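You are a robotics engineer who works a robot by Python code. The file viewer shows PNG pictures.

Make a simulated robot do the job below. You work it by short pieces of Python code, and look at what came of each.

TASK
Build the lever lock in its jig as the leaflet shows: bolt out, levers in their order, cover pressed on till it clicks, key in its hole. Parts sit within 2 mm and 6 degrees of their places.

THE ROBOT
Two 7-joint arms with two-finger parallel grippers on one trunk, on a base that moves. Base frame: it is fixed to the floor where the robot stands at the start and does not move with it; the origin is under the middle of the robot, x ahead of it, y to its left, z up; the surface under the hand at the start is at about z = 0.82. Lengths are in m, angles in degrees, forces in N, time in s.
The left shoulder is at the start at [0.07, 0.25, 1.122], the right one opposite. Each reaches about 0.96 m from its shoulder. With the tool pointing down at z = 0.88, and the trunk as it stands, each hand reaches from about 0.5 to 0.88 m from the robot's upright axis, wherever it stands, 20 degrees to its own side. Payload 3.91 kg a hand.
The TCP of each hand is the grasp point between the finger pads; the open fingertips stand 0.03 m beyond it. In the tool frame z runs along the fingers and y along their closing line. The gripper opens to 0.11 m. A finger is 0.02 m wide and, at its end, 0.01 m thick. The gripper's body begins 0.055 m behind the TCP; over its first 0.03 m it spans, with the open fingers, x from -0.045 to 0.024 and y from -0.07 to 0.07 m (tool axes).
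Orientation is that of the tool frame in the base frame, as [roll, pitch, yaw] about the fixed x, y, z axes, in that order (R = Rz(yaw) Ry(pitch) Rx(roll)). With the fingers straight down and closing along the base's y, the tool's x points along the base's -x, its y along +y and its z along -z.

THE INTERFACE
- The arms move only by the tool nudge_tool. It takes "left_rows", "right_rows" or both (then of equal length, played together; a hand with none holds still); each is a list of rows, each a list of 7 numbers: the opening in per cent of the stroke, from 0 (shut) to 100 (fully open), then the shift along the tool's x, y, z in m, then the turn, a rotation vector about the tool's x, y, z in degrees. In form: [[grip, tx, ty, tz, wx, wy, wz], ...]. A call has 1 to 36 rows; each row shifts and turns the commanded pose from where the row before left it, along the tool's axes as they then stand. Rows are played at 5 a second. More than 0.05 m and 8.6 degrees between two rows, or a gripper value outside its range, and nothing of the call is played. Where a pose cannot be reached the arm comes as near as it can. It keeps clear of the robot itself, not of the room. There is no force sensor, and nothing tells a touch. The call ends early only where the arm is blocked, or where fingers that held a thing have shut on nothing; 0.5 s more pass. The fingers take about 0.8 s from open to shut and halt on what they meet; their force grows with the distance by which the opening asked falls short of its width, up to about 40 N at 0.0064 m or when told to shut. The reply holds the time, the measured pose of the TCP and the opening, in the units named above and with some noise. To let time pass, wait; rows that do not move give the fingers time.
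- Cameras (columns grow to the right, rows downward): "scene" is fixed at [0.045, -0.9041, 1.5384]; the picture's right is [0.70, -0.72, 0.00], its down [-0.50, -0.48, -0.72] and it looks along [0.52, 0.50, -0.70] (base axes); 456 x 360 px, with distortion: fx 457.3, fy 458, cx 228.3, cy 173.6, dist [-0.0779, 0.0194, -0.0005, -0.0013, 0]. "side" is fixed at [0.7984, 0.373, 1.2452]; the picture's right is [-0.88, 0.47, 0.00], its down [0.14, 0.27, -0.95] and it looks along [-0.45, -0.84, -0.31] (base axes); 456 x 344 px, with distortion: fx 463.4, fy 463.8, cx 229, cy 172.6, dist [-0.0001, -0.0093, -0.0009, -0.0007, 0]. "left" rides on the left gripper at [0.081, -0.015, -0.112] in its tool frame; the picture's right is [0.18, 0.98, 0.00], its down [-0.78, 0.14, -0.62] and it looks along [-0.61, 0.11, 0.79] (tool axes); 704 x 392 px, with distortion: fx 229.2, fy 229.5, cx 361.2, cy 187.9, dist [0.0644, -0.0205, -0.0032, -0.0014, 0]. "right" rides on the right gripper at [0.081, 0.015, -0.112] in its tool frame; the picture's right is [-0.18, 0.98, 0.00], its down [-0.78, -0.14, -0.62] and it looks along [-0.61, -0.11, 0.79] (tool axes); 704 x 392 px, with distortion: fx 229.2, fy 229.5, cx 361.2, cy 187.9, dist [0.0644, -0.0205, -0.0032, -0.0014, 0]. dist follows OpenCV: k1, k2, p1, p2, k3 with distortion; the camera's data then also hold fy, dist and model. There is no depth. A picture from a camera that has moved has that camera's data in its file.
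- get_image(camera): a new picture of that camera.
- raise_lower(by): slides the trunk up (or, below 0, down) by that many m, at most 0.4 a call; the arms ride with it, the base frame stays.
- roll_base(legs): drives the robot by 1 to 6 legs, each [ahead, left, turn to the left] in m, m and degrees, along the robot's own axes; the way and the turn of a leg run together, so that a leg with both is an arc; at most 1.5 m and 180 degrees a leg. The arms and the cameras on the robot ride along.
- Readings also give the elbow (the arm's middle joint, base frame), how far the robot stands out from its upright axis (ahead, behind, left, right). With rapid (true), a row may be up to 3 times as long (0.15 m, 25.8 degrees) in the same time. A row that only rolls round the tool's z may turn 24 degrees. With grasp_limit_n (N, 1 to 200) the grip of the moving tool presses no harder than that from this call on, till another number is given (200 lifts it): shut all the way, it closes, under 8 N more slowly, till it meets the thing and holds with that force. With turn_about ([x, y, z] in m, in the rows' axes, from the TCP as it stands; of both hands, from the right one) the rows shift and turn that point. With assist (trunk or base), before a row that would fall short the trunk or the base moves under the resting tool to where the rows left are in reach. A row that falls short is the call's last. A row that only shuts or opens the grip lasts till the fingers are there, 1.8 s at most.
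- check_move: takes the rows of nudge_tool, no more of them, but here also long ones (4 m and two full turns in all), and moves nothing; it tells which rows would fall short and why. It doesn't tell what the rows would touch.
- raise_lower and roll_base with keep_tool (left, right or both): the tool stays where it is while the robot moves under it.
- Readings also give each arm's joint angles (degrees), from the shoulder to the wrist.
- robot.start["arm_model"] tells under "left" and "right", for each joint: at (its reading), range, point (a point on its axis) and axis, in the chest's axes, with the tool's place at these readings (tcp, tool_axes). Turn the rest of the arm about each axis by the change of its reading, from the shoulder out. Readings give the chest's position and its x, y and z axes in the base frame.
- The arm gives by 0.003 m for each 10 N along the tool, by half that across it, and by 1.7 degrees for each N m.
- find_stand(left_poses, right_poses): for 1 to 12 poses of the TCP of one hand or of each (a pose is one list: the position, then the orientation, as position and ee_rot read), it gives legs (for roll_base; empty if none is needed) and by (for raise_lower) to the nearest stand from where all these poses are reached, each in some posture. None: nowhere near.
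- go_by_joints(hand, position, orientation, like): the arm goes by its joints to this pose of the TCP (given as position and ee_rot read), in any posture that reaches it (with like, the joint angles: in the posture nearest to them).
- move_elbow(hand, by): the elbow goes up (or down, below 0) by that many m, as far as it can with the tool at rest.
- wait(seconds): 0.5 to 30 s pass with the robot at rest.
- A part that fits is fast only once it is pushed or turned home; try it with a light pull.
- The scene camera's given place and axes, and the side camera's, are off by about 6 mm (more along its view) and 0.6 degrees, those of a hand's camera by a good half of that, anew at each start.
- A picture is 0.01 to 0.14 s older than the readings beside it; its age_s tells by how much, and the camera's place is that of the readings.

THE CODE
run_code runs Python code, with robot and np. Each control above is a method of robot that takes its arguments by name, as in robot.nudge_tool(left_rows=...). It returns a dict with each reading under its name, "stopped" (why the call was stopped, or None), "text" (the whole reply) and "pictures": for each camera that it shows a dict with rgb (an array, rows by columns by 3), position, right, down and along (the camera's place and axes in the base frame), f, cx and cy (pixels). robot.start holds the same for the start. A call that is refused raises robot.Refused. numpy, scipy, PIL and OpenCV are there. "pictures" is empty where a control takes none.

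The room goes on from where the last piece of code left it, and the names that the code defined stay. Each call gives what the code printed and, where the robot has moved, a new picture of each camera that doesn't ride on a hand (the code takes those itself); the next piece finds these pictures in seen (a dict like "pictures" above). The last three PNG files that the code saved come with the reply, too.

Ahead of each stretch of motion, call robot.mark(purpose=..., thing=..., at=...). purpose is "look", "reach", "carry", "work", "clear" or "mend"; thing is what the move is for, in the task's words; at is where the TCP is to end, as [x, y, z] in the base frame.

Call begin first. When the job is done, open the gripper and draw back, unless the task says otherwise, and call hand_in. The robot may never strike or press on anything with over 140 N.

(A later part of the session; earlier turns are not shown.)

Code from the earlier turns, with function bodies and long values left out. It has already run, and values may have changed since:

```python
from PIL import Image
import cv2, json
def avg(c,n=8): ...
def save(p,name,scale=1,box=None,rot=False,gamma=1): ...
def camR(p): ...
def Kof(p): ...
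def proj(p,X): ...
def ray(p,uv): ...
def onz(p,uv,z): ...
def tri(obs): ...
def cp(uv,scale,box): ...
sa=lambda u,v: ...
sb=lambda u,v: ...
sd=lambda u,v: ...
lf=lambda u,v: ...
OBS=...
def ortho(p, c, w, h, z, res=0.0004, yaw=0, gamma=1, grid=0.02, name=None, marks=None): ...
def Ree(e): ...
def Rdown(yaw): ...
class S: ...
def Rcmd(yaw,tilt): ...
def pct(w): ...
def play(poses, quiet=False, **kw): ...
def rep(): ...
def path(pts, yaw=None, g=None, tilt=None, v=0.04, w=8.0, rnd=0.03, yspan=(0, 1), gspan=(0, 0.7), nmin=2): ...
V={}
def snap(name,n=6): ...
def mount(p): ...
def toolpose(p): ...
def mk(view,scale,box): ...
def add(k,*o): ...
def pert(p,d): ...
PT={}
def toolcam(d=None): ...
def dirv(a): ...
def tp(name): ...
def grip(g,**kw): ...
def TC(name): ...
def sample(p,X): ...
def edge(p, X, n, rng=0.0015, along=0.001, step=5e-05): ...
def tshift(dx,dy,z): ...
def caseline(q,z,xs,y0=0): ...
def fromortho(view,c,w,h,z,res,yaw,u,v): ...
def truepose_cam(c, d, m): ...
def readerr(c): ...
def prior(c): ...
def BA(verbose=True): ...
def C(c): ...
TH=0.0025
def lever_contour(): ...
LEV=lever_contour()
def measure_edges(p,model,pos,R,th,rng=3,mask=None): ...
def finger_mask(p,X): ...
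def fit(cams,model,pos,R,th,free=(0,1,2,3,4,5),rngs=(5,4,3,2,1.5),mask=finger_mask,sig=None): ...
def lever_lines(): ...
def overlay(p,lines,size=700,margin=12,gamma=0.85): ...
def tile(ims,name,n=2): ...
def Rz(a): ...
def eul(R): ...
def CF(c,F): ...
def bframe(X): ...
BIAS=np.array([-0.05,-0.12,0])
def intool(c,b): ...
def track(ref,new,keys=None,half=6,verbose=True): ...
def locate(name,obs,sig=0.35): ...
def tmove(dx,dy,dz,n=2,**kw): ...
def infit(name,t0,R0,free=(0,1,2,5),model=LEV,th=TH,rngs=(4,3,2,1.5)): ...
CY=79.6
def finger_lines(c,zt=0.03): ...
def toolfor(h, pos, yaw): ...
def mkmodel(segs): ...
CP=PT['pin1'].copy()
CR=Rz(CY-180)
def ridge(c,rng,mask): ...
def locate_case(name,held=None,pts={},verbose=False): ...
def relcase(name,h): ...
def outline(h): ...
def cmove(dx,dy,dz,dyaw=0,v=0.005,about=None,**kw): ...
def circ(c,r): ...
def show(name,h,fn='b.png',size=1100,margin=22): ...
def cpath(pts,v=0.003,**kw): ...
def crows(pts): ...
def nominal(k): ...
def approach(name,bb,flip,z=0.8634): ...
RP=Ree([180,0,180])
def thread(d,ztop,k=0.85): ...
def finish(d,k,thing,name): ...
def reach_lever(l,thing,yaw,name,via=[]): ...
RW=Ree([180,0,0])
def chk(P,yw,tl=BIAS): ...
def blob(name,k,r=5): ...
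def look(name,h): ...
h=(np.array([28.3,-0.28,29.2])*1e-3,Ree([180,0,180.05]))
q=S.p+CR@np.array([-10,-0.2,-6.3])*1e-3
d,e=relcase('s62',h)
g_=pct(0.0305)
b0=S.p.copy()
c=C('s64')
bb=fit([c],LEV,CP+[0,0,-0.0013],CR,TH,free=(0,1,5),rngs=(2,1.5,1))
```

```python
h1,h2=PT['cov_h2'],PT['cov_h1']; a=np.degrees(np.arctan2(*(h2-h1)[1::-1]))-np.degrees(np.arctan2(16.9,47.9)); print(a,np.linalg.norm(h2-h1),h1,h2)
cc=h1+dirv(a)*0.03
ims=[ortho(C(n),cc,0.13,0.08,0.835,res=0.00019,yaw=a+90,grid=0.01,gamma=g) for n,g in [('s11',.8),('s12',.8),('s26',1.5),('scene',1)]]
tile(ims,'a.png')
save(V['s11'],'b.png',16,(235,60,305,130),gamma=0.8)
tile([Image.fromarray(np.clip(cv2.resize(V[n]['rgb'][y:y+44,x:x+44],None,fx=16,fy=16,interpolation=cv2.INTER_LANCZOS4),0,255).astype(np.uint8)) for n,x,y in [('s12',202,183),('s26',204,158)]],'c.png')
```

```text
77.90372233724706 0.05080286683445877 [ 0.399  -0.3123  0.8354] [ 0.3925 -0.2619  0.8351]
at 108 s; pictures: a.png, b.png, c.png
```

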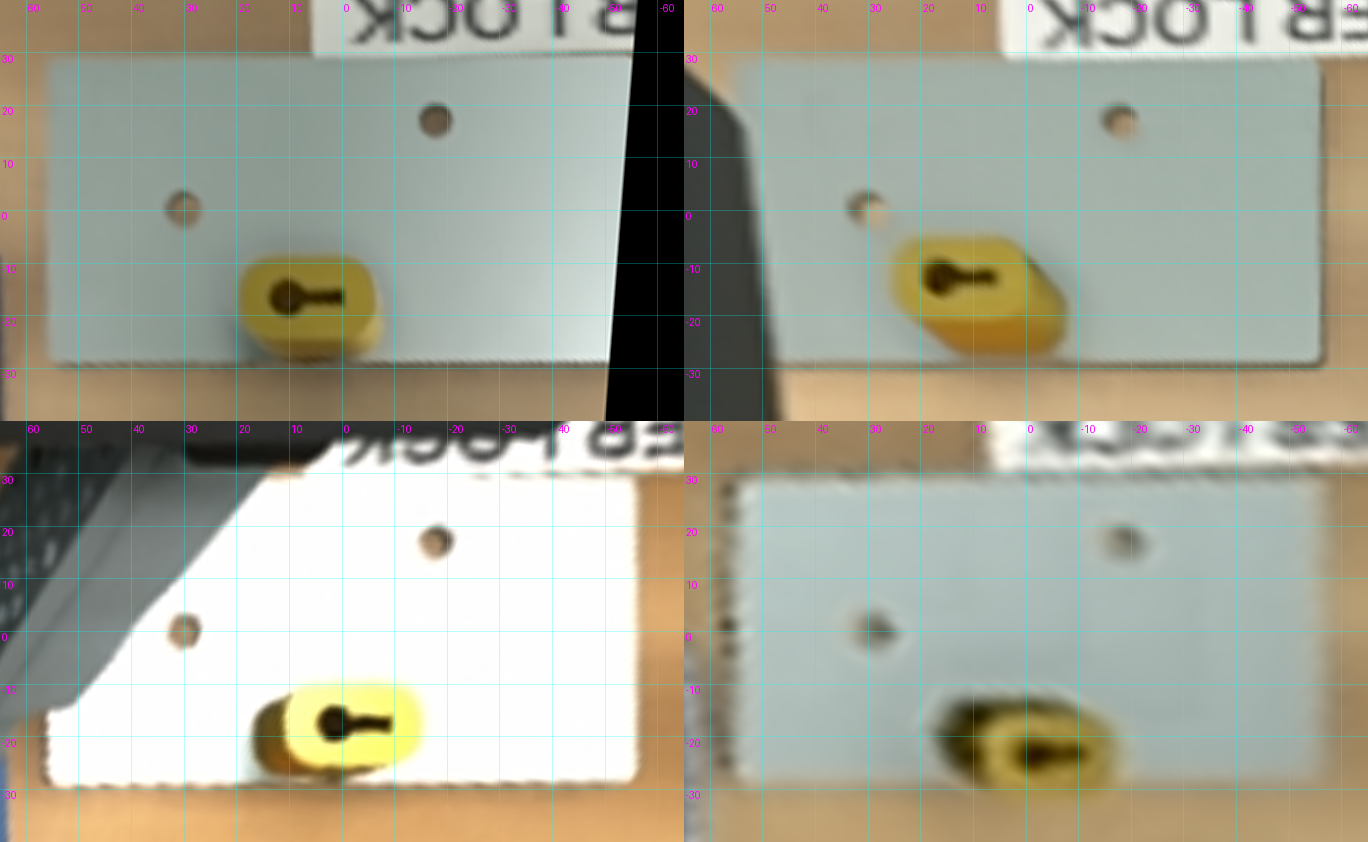

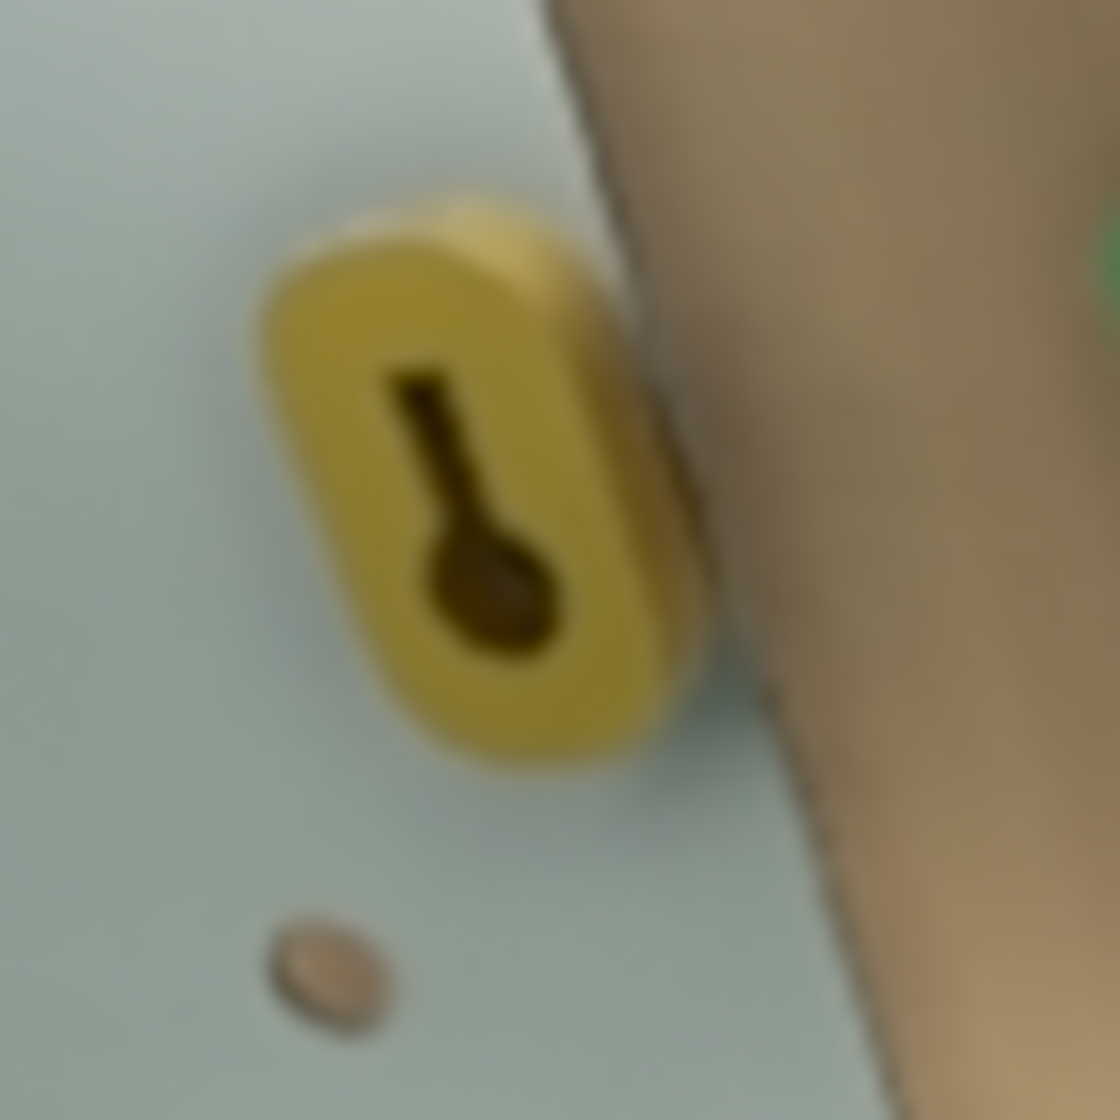

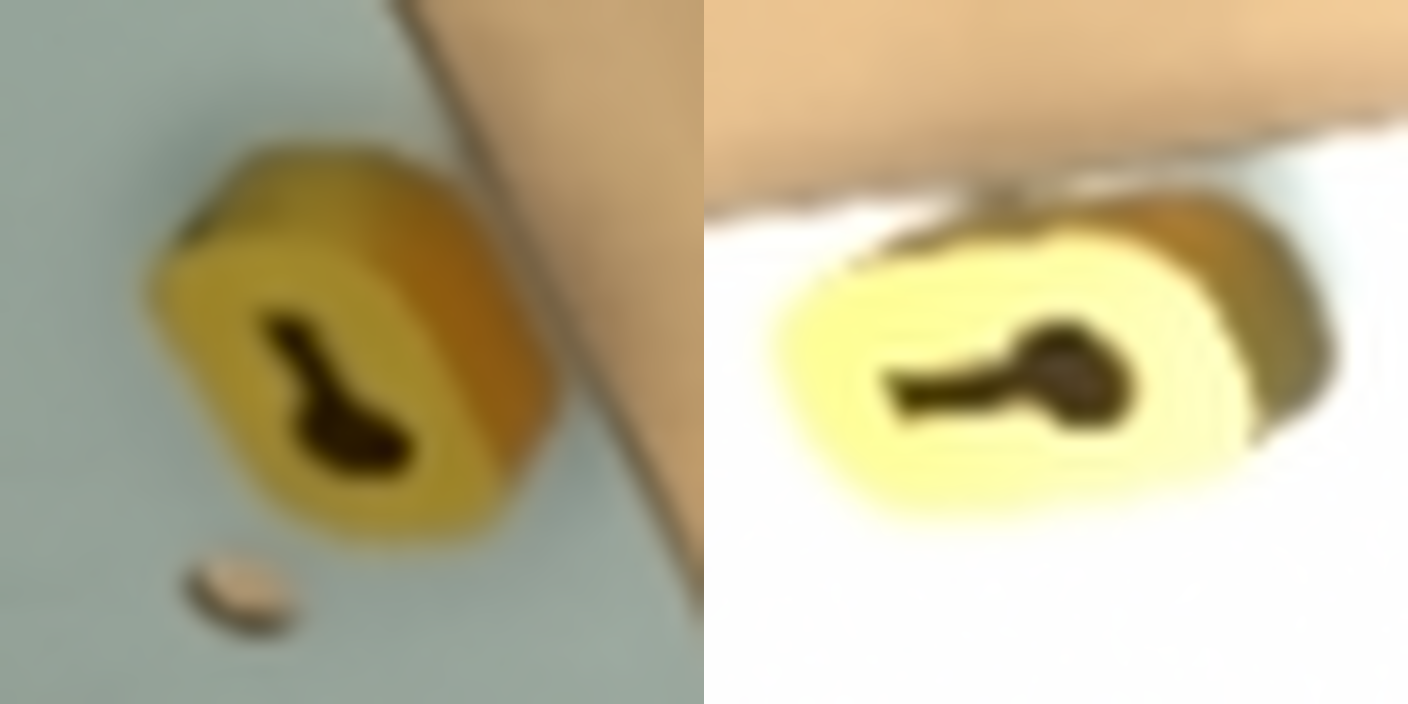

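```python
kh,e_=tri([(C('s11'),cp((496,590),16,(235,60))),(C('s12'),cp((355,436),16,(202,183))),(C('s26'),cp((1073-704,376),16,(204,158)))]); print('keyhole',Rz(a).T@(kh-h1)*1e3,kh,e_)
def addcirc(m,c,r,n=12):
    A=np.radians(np.arange(n)*360/n); P_=np.c_[c[0]+r*np.cos(A),c[1]+r*np.sin(A),np.full(n,c[2])]*1e-3; N_=np.c_[-np.cos(A),-np.sin(A),0*A]
    return np.r_[m[0],P_],np.r_[m[1],N_],np.r_[m[2],np.zeros(n,bool)]
COV=mkmodel([((-22,-29),(5,-29),8),((46,-29),(82,-29),10),((86,-25),(86,25),14),((82,29),(-22,29),24),((-26,25),(-26,-25),14)])
COV=addcirc(addcirc(COV,(0,0,0),3.4),(48,17,0),3.4)
def cover_lines():
    o=np.array([(-26,-29,0),(86,-29,0),(86,29,0),(-26,29,0),(-26,-29,0)])*1e-3
    return [o,circ(np.zeros(3),0.0034),circ(np.array([0.048,0.017,0]),0.0034),circ(np.array([0.022,-0.020,0.010]),0.0034),np.array([(25,-21.4,10),(32.4,-21.4,10),(32.4,-18.6,10),(25,-18.6,10)])*1e-3]
GB=np.array([0.0255,-0.020,0])
G=h1+Rz(a)@GB; G[2]=0.8668
robot.mark(purpose='reach',thing='cover',at=[float(x) for x in G])
ps=path([(G[0],G[1],0.903),(G[0],G[1],0.886)],yaw=77.9,g=pct(0.028),rnd=0.025,v=0.03)
play(ps+[(ps[-1][0]-[0,0,0.001],)+ps[-1][1:]])
p=snap('s65'); tp('s65'); c=C('s65')
for fr in [(0,1,2,5),(0,1,5)]:
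    bb=fit([c],COV,[*h1[:2],0.835],Rz(a),0.003,free=fr); t=intool(c,bb); print(bb[0],eul(bb[1]),bb[2],(t[0]+t[1]@GB)*1e3,eul(t[1]))
overlay(c,[bb[0]+x@bb[1].T for x in cover_lines()],1200,12).save('b.png')
```

```text
keyhole [ 21.972  -20.2569   8.4098] [ 0.4234 -0.295   0.8438] [array([-0.15, -0.09]), array([-0.04,  0.07]), array([ 0.04, -0.16])]
t 109.4 cmd [ 0.4239 -0.2915  0.885 ] 77.9 meas [0.4255, -0.2913, 0.8863] [179.8, 0.2, 77.6] err mm [1.61 0.23 1.3 ] rot [-0.19 -0.03 -0.3 ] w 0.0279 q [-49.4, 126.0, 32.9, 131.2, -86.8, 59.0, -12.7] chest [0.0041, -0.0014, 1.1228]
s65 tool [ 0.4256 -0.2904  0.8848] err [ 1.67  1.09 -0.23] rot [-0.13 -0.   -0.3 ] abs tilt [-0.18 -0.12]
[ 0.3978 -0.3124  0.8341] [ 0.    0.   78.06] (0.1, 65) [-1.004  -2.0544 51.2281] [-179.88    0.13   -0.36]
[ 0.3979 -0.3123  0.835 ] [ 0.    0.   78.11] (0.19, 66) [-0.8362 -1.9348 50.3401] [-179.88    0.13   -0.42]
at 109 s; pictures: scene, side, b.png
```

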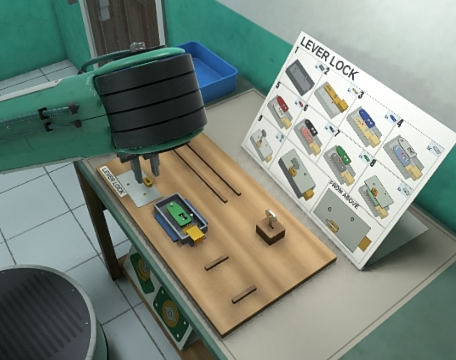

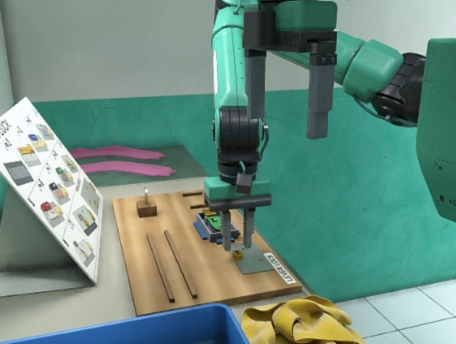

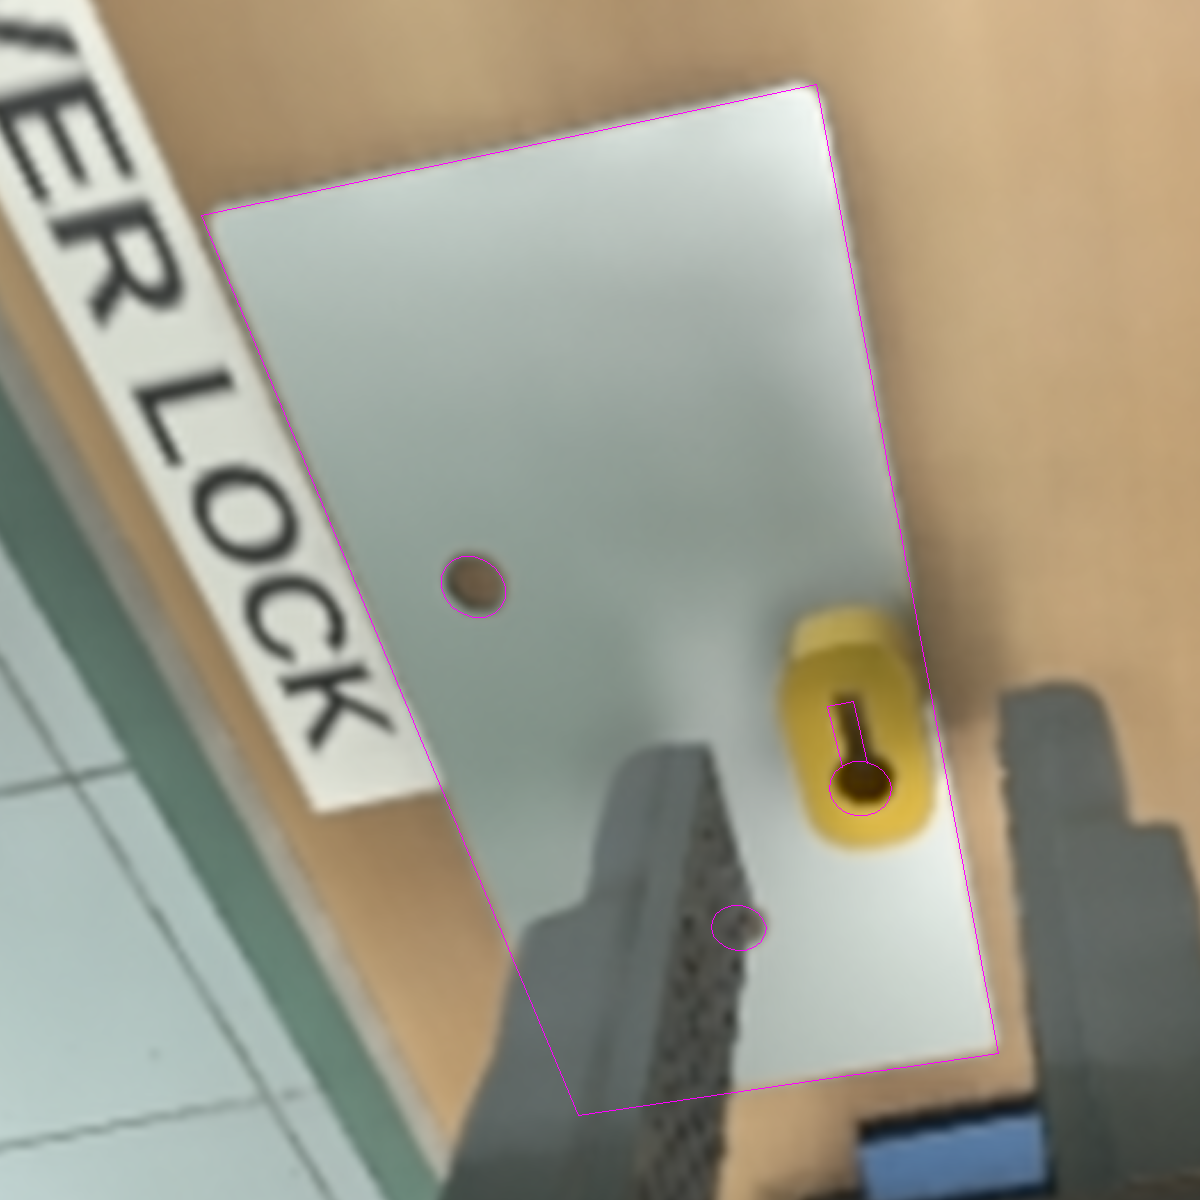

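```python
q0=S.p+S.R@np.array([-0.7,-1.5,0])*1e-3
play(path([q0-[0,0,0.008],q0-[0,0,0.0186]],yaw=78.2,g=pct(0.024),v=0.007,rnd=0.004,yspan=(0,0.5)))
def cover_lines():
    o=np.array([(-26,-29,0),(86,-29,0),(86,29,0),(-26,29,0),(-26,-29,0)])*1e-3
    return [o,circ(np.zeros(3),0.0034),circ(np.array([0.048,0.017,0]),0.0034),circ(np.array([0.022,-0.0202,0.009]),0.0034),np.array([(25,-21.6,9),(32.4,-21.6,9),(32.4,-18.8,9),(25,-18.8,9)])*1e-3]
t0=np.array([-25.5,-20.2,32.2])*1e-3
p=snap('s66'); h=infit('s66',t0,RW,model=COV,th=0.003)
if abs(h[0][1]+0.0202)<0.002:
    grip(0,grasp_limit_n=200)
    p=snap('s67'); h=infit('s67',t0,RW,model=COV,th=0.003); h6=infit('s67',h[0],RW,model=COV,th=0.003,free=range(6))
    overlay(TC('s67'),[h[0]+l@h[1].T for l in cover_lines()],1200,12).save('b.png')
    P,yw,tl=toolfor(h,PT['pin1']+[0,0,0.009],CY-180); print(P,yw); chk(P,yw)
```

```text
t 110.4 cmd [ 0.4223 -0.2919  0.8664] 78.2 meas [0.424, -0.293, 0.8678] [-180.0, 0.1, 78.1] err mm [ 1.72 -1.1   1.4 ] rot [-0.05  0.14 -0.1 ] w 0.0249 q [-51.7, 126.5, 32.0, 131.0, -89.3, 57.0, -12.1] chest [0.0042, -0.0016, 1.1228]
s66 in tool [-25.1171 -20.5783  33.1415] [180.     0.     0.13] (0.1, 63)
t 111.0 cmd [ 0.4223 -0.2919  0.8664] 78.2 meas [0.4242, -0.2931, 0.8679] [-180.0, 0.0, 78.1] err mm [ 1.92 -1.2   1.5 ] rot [ 0.05  0.12 -0.1 ] w 0.0147 q [-51.7, 126.4, 32.0, 130.9, -89.3, 57.0, -12.2] chest [0.0041, -0.0015, 1.1228]
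s67 in tool [-25.0634 -21.0735  33.2417] [180.     0.     0.27] (0.13, 58)
s67 in tool [-24.785  -20.6791  32.5143] [179.8    1.16   0.05] (0.16, 61)
[ 0.3839 -0.4111  0.8984] -100.13387094695709
every row is in reach
at 111 s; pictures: scene, side, b.png
```

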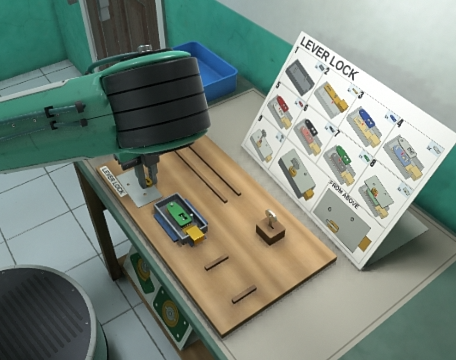

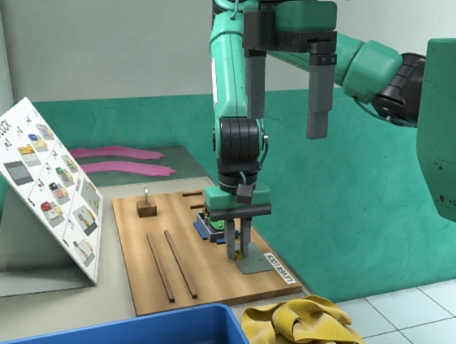

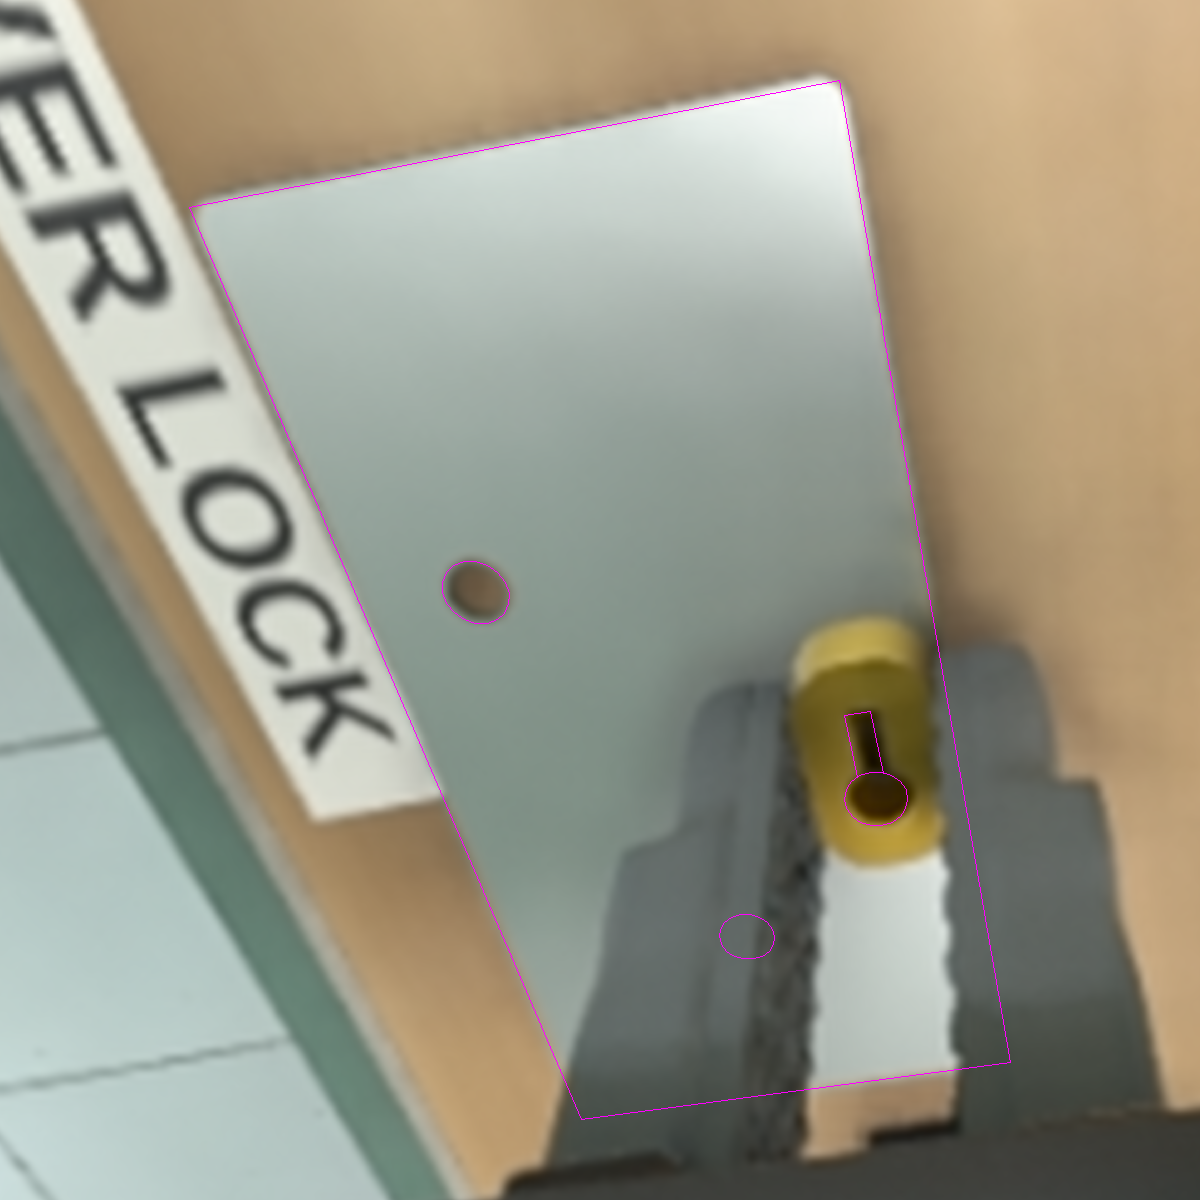

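```python
P=np.array([0.3834,-0.4100,0.8965])
robot.mark(purpose='carry',thing='cover',at=[P[0],P[1],0.888])
ps=path([(S.p[0],S.p[1],0.908),(P[0],P[1],0.908),P+[0,0,0.001]],yaw=-100.1,tilt=BIAS,yspan=(0.08,0.95),rnd=0.02,w=8.5)
play(ps+[(P,)+ps[-1][1:]])
p=snap('s68'); tp('s68'); h=infit('s68',h[0],RW,model=COV,th=0.003,rngs=(2,1.5,1)); h6=infit('s68',h[0],RW,model=COV,th=0.003,free=range(6),rngs=(2,1.5,1))
def showc(name,h,fn='b.png',size=1200,margin=22):
    c=C(name); P_,R_=c['T']
    L=[P_+(h[0]+l@h[1].T)@R_.T for l in cover_lines()]+[circ(PT['pin1'],0.002),circ(PT['pin2'],0.002)]
    overlay(c,L,size,margin,gamma=1.2).save(fn)
relcase('s68',h); showc('s68',h); save(p,'a.png',2); save(V['s54'],'c.png',2)
```

```text
t 118.1 cmd [ 0.3834 -0.41    0.8965] -100.1 meas [0.3829, -0.4103, 0.8959] [-179.8, 0.1, -100.1] err mm [-0.5 -0.3 -0.6] rot [ 0.11 -0.09 -0.  ] w 0.0148 q [-22.5, 95.9, 12.9, 132.4, -92.9, 79.0, 144.6] chest [0.0036, -0.0016, 1.1243]
s68 tool [ 0.3826 -0.4086  0.8956] err [-0.76  1.39 -0.93] rot [-0.12 -0.07  0.02] abs tilt [-0.17 -0.19]
s68 in tool [-24.7214 -20.6168  32.1884] [180.     0.     0.11] (0.14, 55)
s68 in tool [-24.6858 -20.7001  32.526 ] [-179.79    0.6     0.28] (0.1, 55)
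s68 part in case frame (mm from pin, z from rim) [-1.16 -1.97 11.9 ] [ 0.15 -0.05  0.2 ]
at 118 s; pictures: scene, side, b.png, a.png, c.png
```

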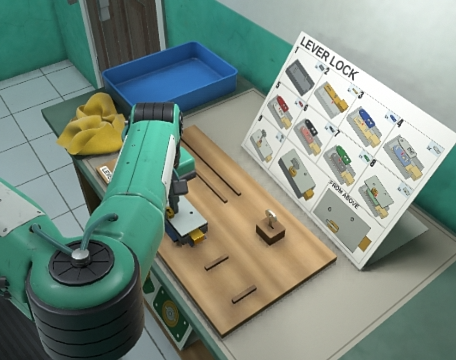

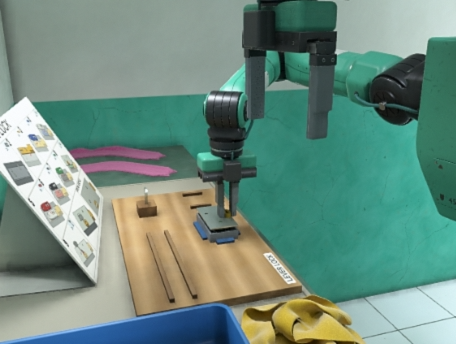

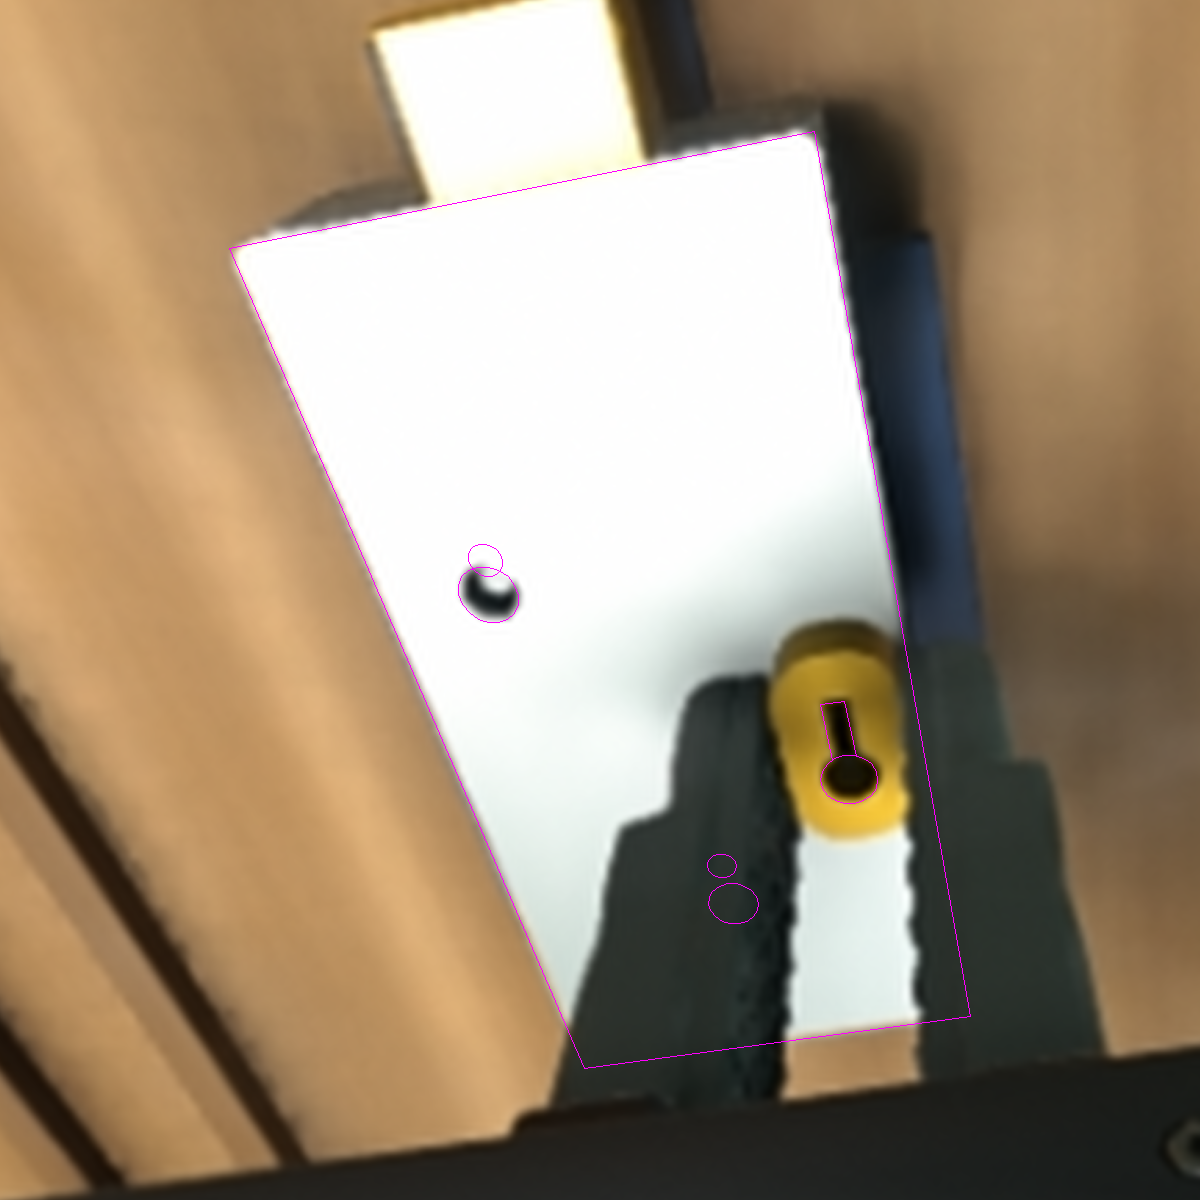

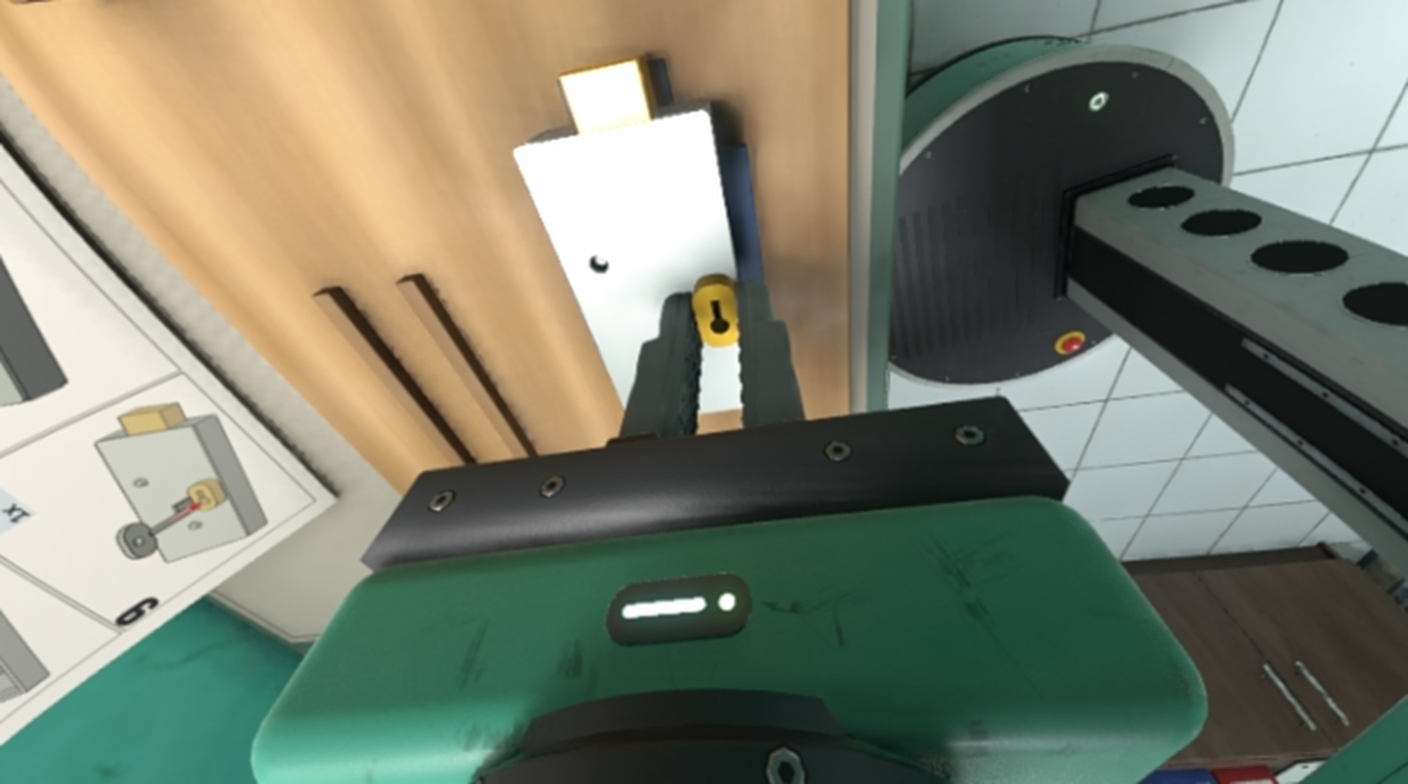

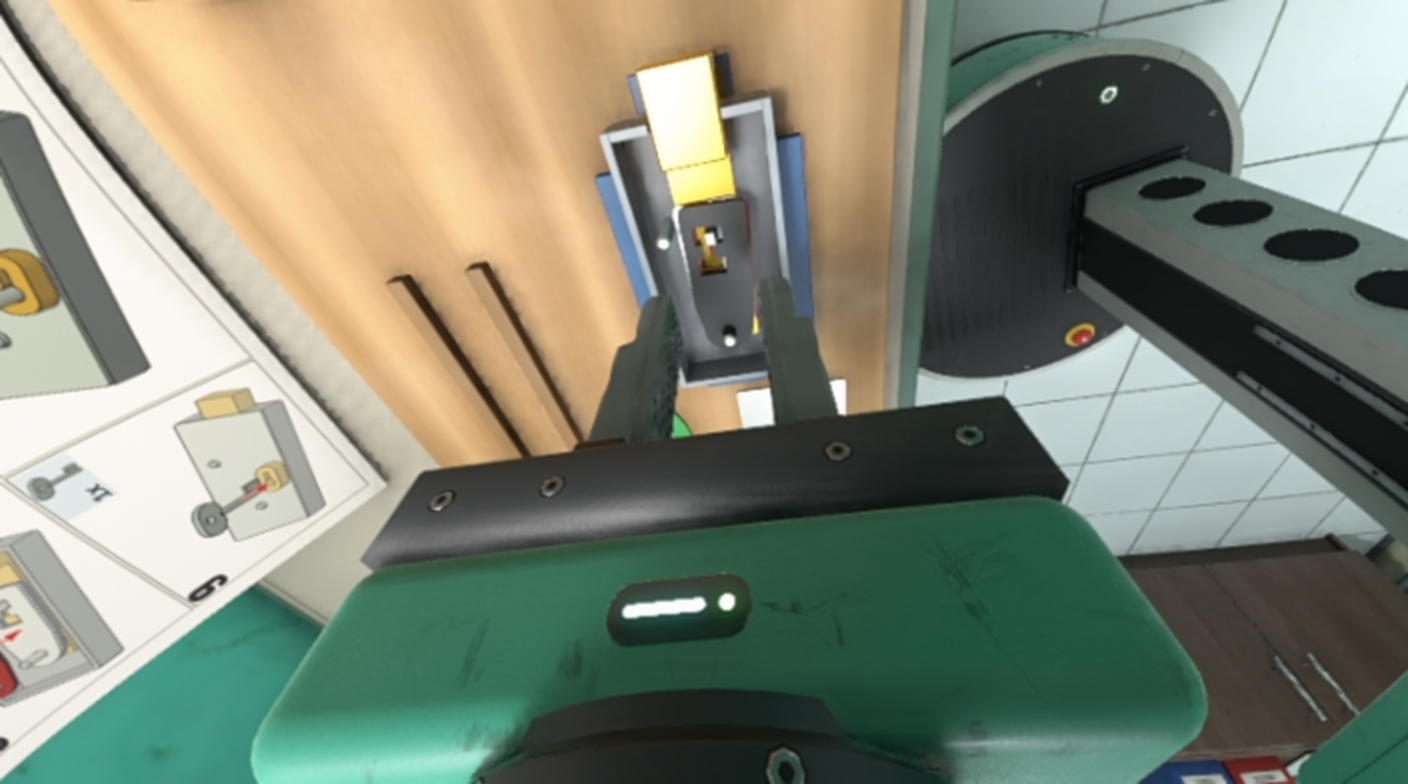

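```python
f54=mk('s54',2,(0,0)); REF=[]
for k,(u,v,z) in {'t_r1':(402,280,0.836),'t_r2':(480,266,0.836),'t_j1':(802,135,0.8355),'t_b1':(636,72,0.851),'t_b2':(711,55,0.851),'t_lf':(386,483,0.8222),'t_j2':(728,54,0.8335)}.items():
    OBS[k]=[f54(u,v)]; PT[k]=onz(C('s54'),f54(u,v)[1],z); REF.append(k)
for n in ['s51','s53','s45']:
    o=track('s54',n,REF,half=5)
    if n=='s51':
        for k,uv in o.items(): OBS[k].append((n,uv))
for k in REF:
    if len(OBS[k])>1: PT[k]=onz(C('s51'),OBS[k][1][1],PT[k][2])
h=(np.array([-24.75,-20.7,32.4])*1e-3,Ree([180,0.2,0.2]))
locate('s68',track('s51','s68',REF,half=5)); track('s51','s68',REF,half=5); d,e=relcase('s68',h); showc('s68',h)
```

```text
t_r1 [-0.5   0.25] 0.98; t_r2 [0.   0.25] 0.98; t_j1 [0.25 0.  ] 0.98; t_b1 [0.25 0.  ] 0.99; t_b2 [-0.25  0.  ] 0.99; t_lf [0.  0.5] 0.99; t_j2 [-0.25  0.  ] 0.99; 
t_r1 [-0.75  0.25] 0.98; t_r2 [0. 0.] 0.98; t_j1 [0. 0.] 0.99; t_b1 [0.25 0.  ] 0.99; t_b2 [0.   0.25] 0.99; t_lf [-0.25  0.25] 0.99; t_j2 [-0.25 -0.25] 0.99; 
t_r1 [0.5  0.25] 0.99; t_r2 [0.75 0.25] 0.99; t_j1 [ 0.75 -0.25] 0.99; t_b1 [0.5 0. ] 0.99; t_b2 [0.25 0.25] 0.99; t_lf [1.   0.25] 0.99; t_j2 [ 0.5  -0.25] 0.99; 
t_r1 [2.   1.75] 0.99; t_r2 [1.75 1.5 ] 0.99; t_j1 [1.25 1.75] 0.82; t_b1 [2.25 2.5 ] 0.95; t_b2 [2.  2.5] 0.98; t_lf [1.25 0.  ] 1.0; t_j2 [2.25 2.  ] 0.99; 
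s68 dev [-0.14 -0.78 -0.74  0.04 -1.13  0.22] prior [-0.77  0.64 -0.45 -0.42 -0.37  0.18] res 0.24
t_r1 [0.   0.25] 0.99; t_r2 [0.   0.25] 0.99; t_j1 [-0.25  0.  ] 0.82; t_b1 [0.25 0.  ] 0.95; t_b2 [0. 0.] 0.98; t_lf [ 0.  -0.5] 0.99; t_j2 [ 0.25 -0.25] 0.99; 
s68 part in case frame (mm from pin, z from rim) [ 0.07 -1.   11.42] [ 0.19 -0.21  0.11]
at 118 s; pictures: b.png
```

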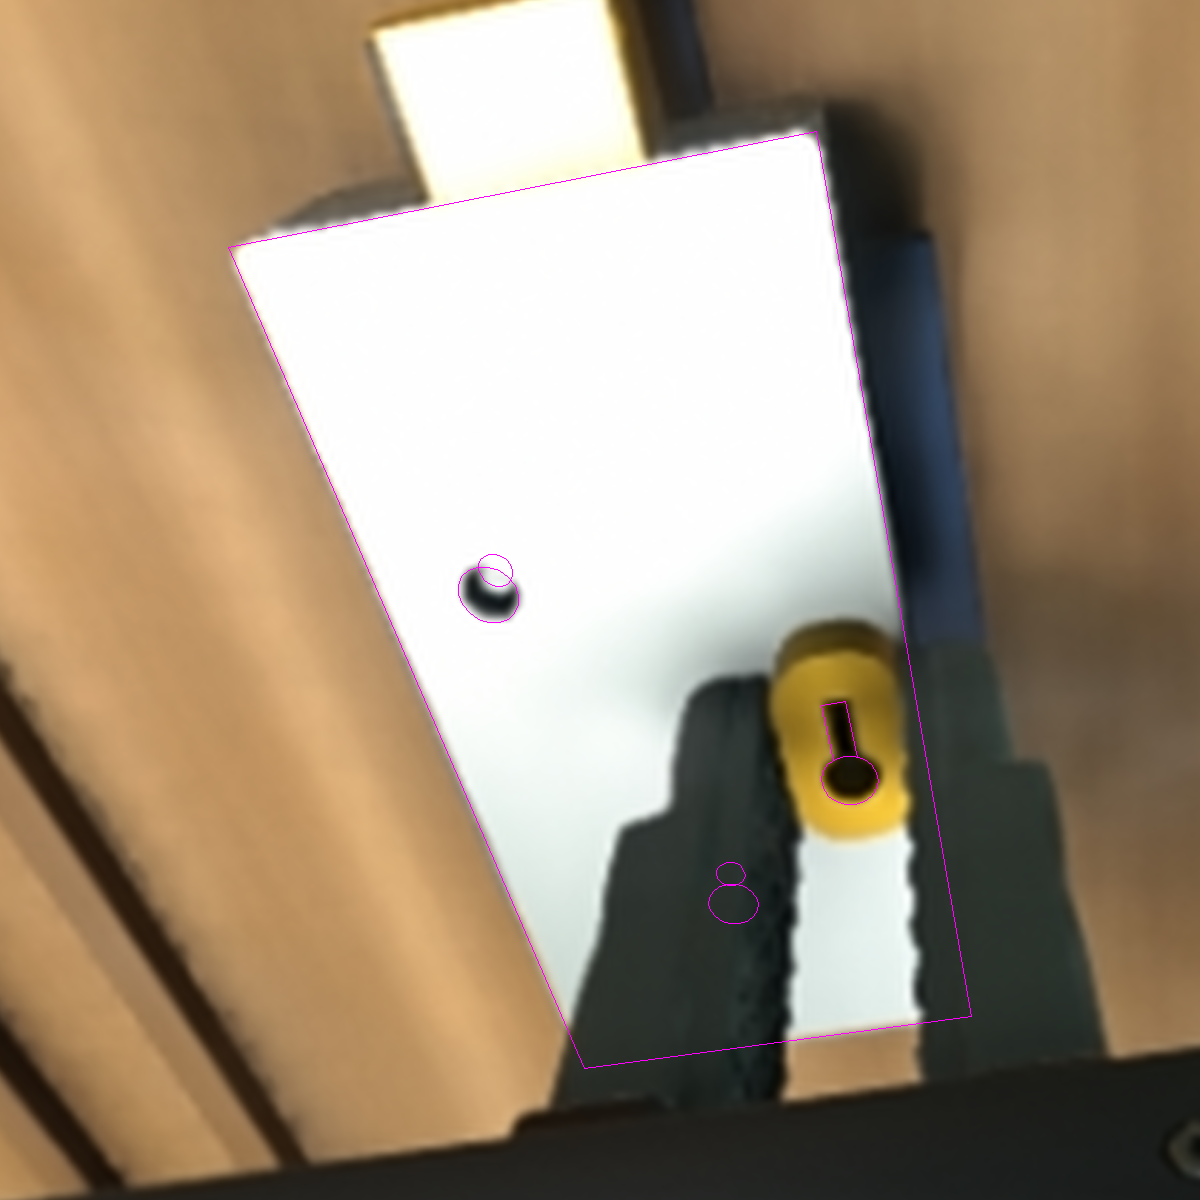

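```python
def lookc(name):
    p=snap(name); locate(name,track('s51',name,REF,half=5,verbose=False)); return relcase(name,h)
cmove(-0.1,0.8,8.0-d[2])
d,e=lookc('s69'); showc('s69',h)
```

```text
t 118.8 cmd [ 0.3842 -0.41    0.8931] -100.1 meas [0.3845, -0.41, 0.8931] [-179.8, 0.1, -100.1] err mm [0.3  0.05 0.02] rot [ 0.11 -0.09 -0.  ] w 0.0148 q [-23.4, 96.7, 12.9, 132.2, -92.9, 77.9, 144.7] chest [0.0036, -0.0016, 1.1243]
s69 dev [ 0.18 -0.75  0.09 -0.03 -0.56 -0.23] prior [-0.11  0.2   0.33 -0.1  -0.53  0.26] res 0.23
s69 part in case frame (mm from pin, z from rim) [-0.1   0.11  8.82] [ 0.16 -0.22  0.09]
at 119 s; pictures: scene, side, b.png
```

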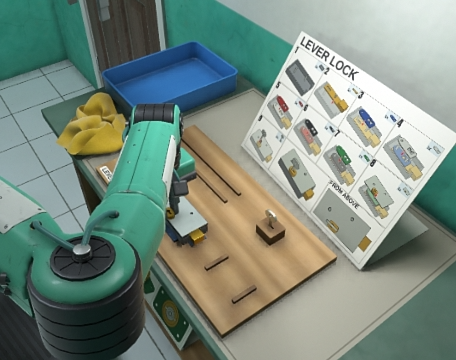

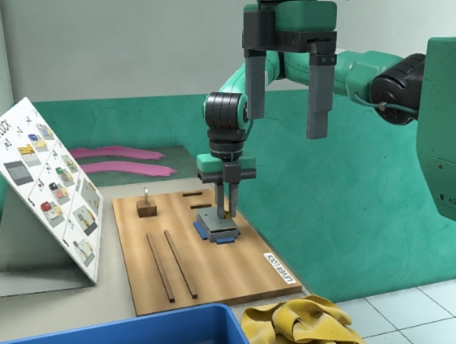

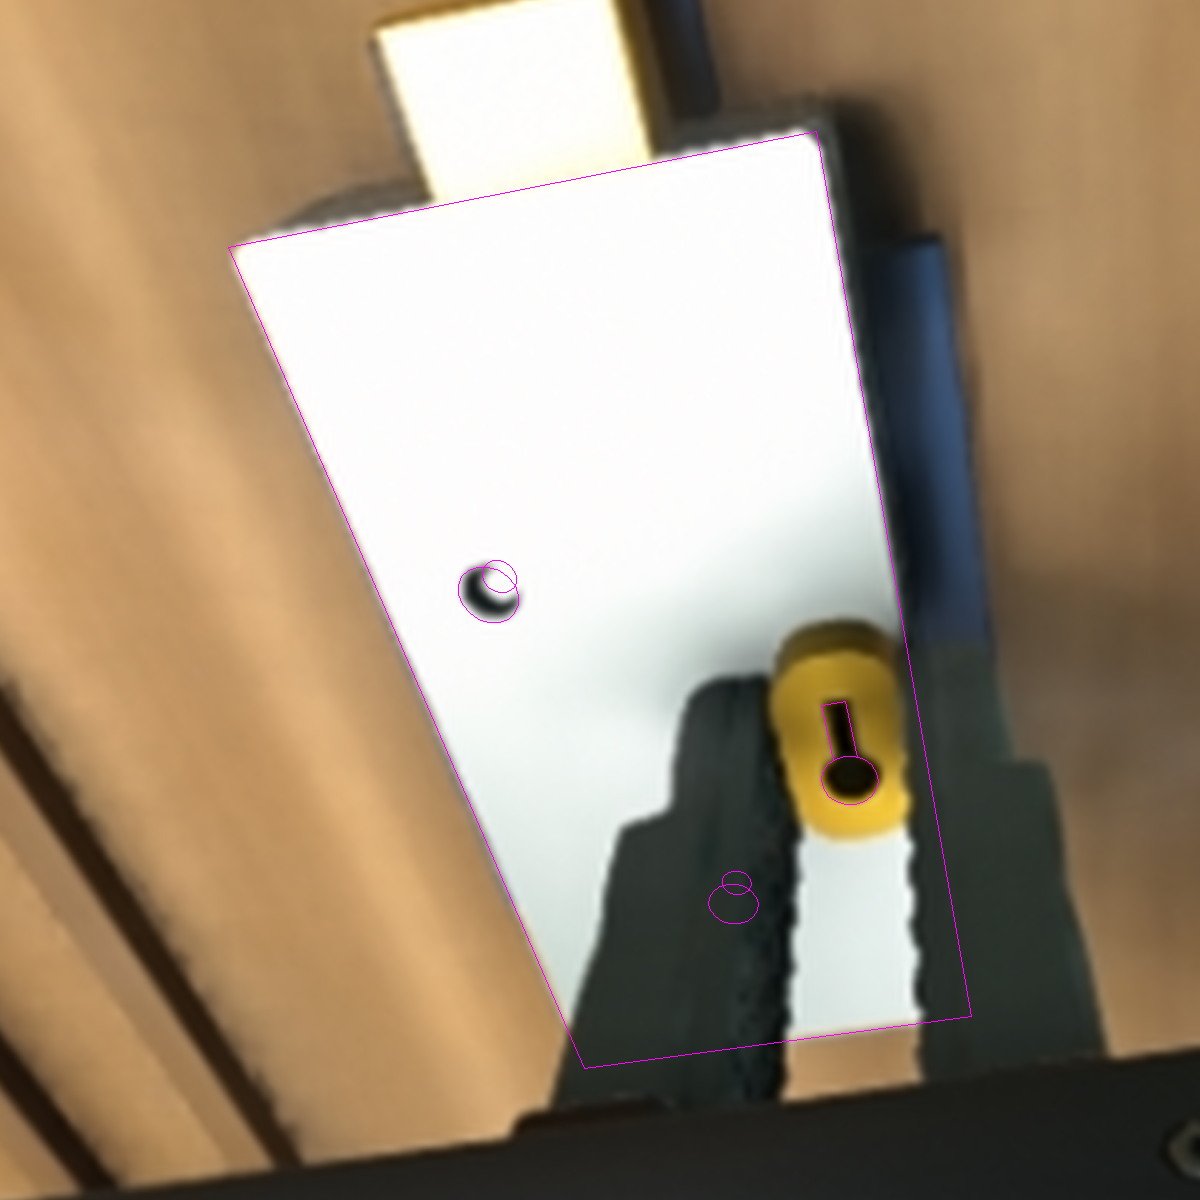

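```python
crows([(0,-0.1,-1),(0,-0.1,-2.6),(0,-0.1,-4.2),(0,-0.1,-5.6),(0,-0.1,-6.5)])
d,e=lookc('s70'); h6=infit('s70',h[0],RW,model=COV,th=0.003,free=range(6),rngs=(2,1.5,1)); showc('s70',h)
F4={c:avg(c,8) for c in ['side','scene']}
def sidezoom(F,fn='a.png'):
    tile([Image.fromarray(np.clip(cv2.resize(F[n]['rgb'][y:y+70,x:x+70],None,fx=10,fy=10,interpolation=cv2.INTER_LANCZOS4)*1.25,0,255).astype(np.uint8)) for n,x,y in [('side',182,185),('scene',146,185)]],fn)
sidezoom(F4)
```

```text
t 119.9 cmd [ 0.3841 -0.41    0.8866] -100.1 meas [0.3845, -0.4098, 0.888] [-179.7, 0.1, -100.0] err mm [0.39 0.23 1.42] rot [ 0.1  -0.19  0.1 ] w 0.0148 q [-24.1, 96.8, 12.6, 132.0, -93.6, 76.9, 144.6] chest [0.0044, -0.0014, 1.1238]
s70 dev [ 0.45 -0.87  1.31  0.33 -1.99  0.67] prior [-0.21  0.53  1.08  0.06 -1.49  0.73] res 0.23
s70 part in case frame (mm from pin, z from rim) [-0.07  0.32  3.58] [ 0.24 -0.19  0.14]
s70 in tool [-24.7875 -20.6189  32.612 ] [-178.83    0.27    0.19] (0.1, 57)
at 120 s; pictures: scene, side, b.png, a.png
```

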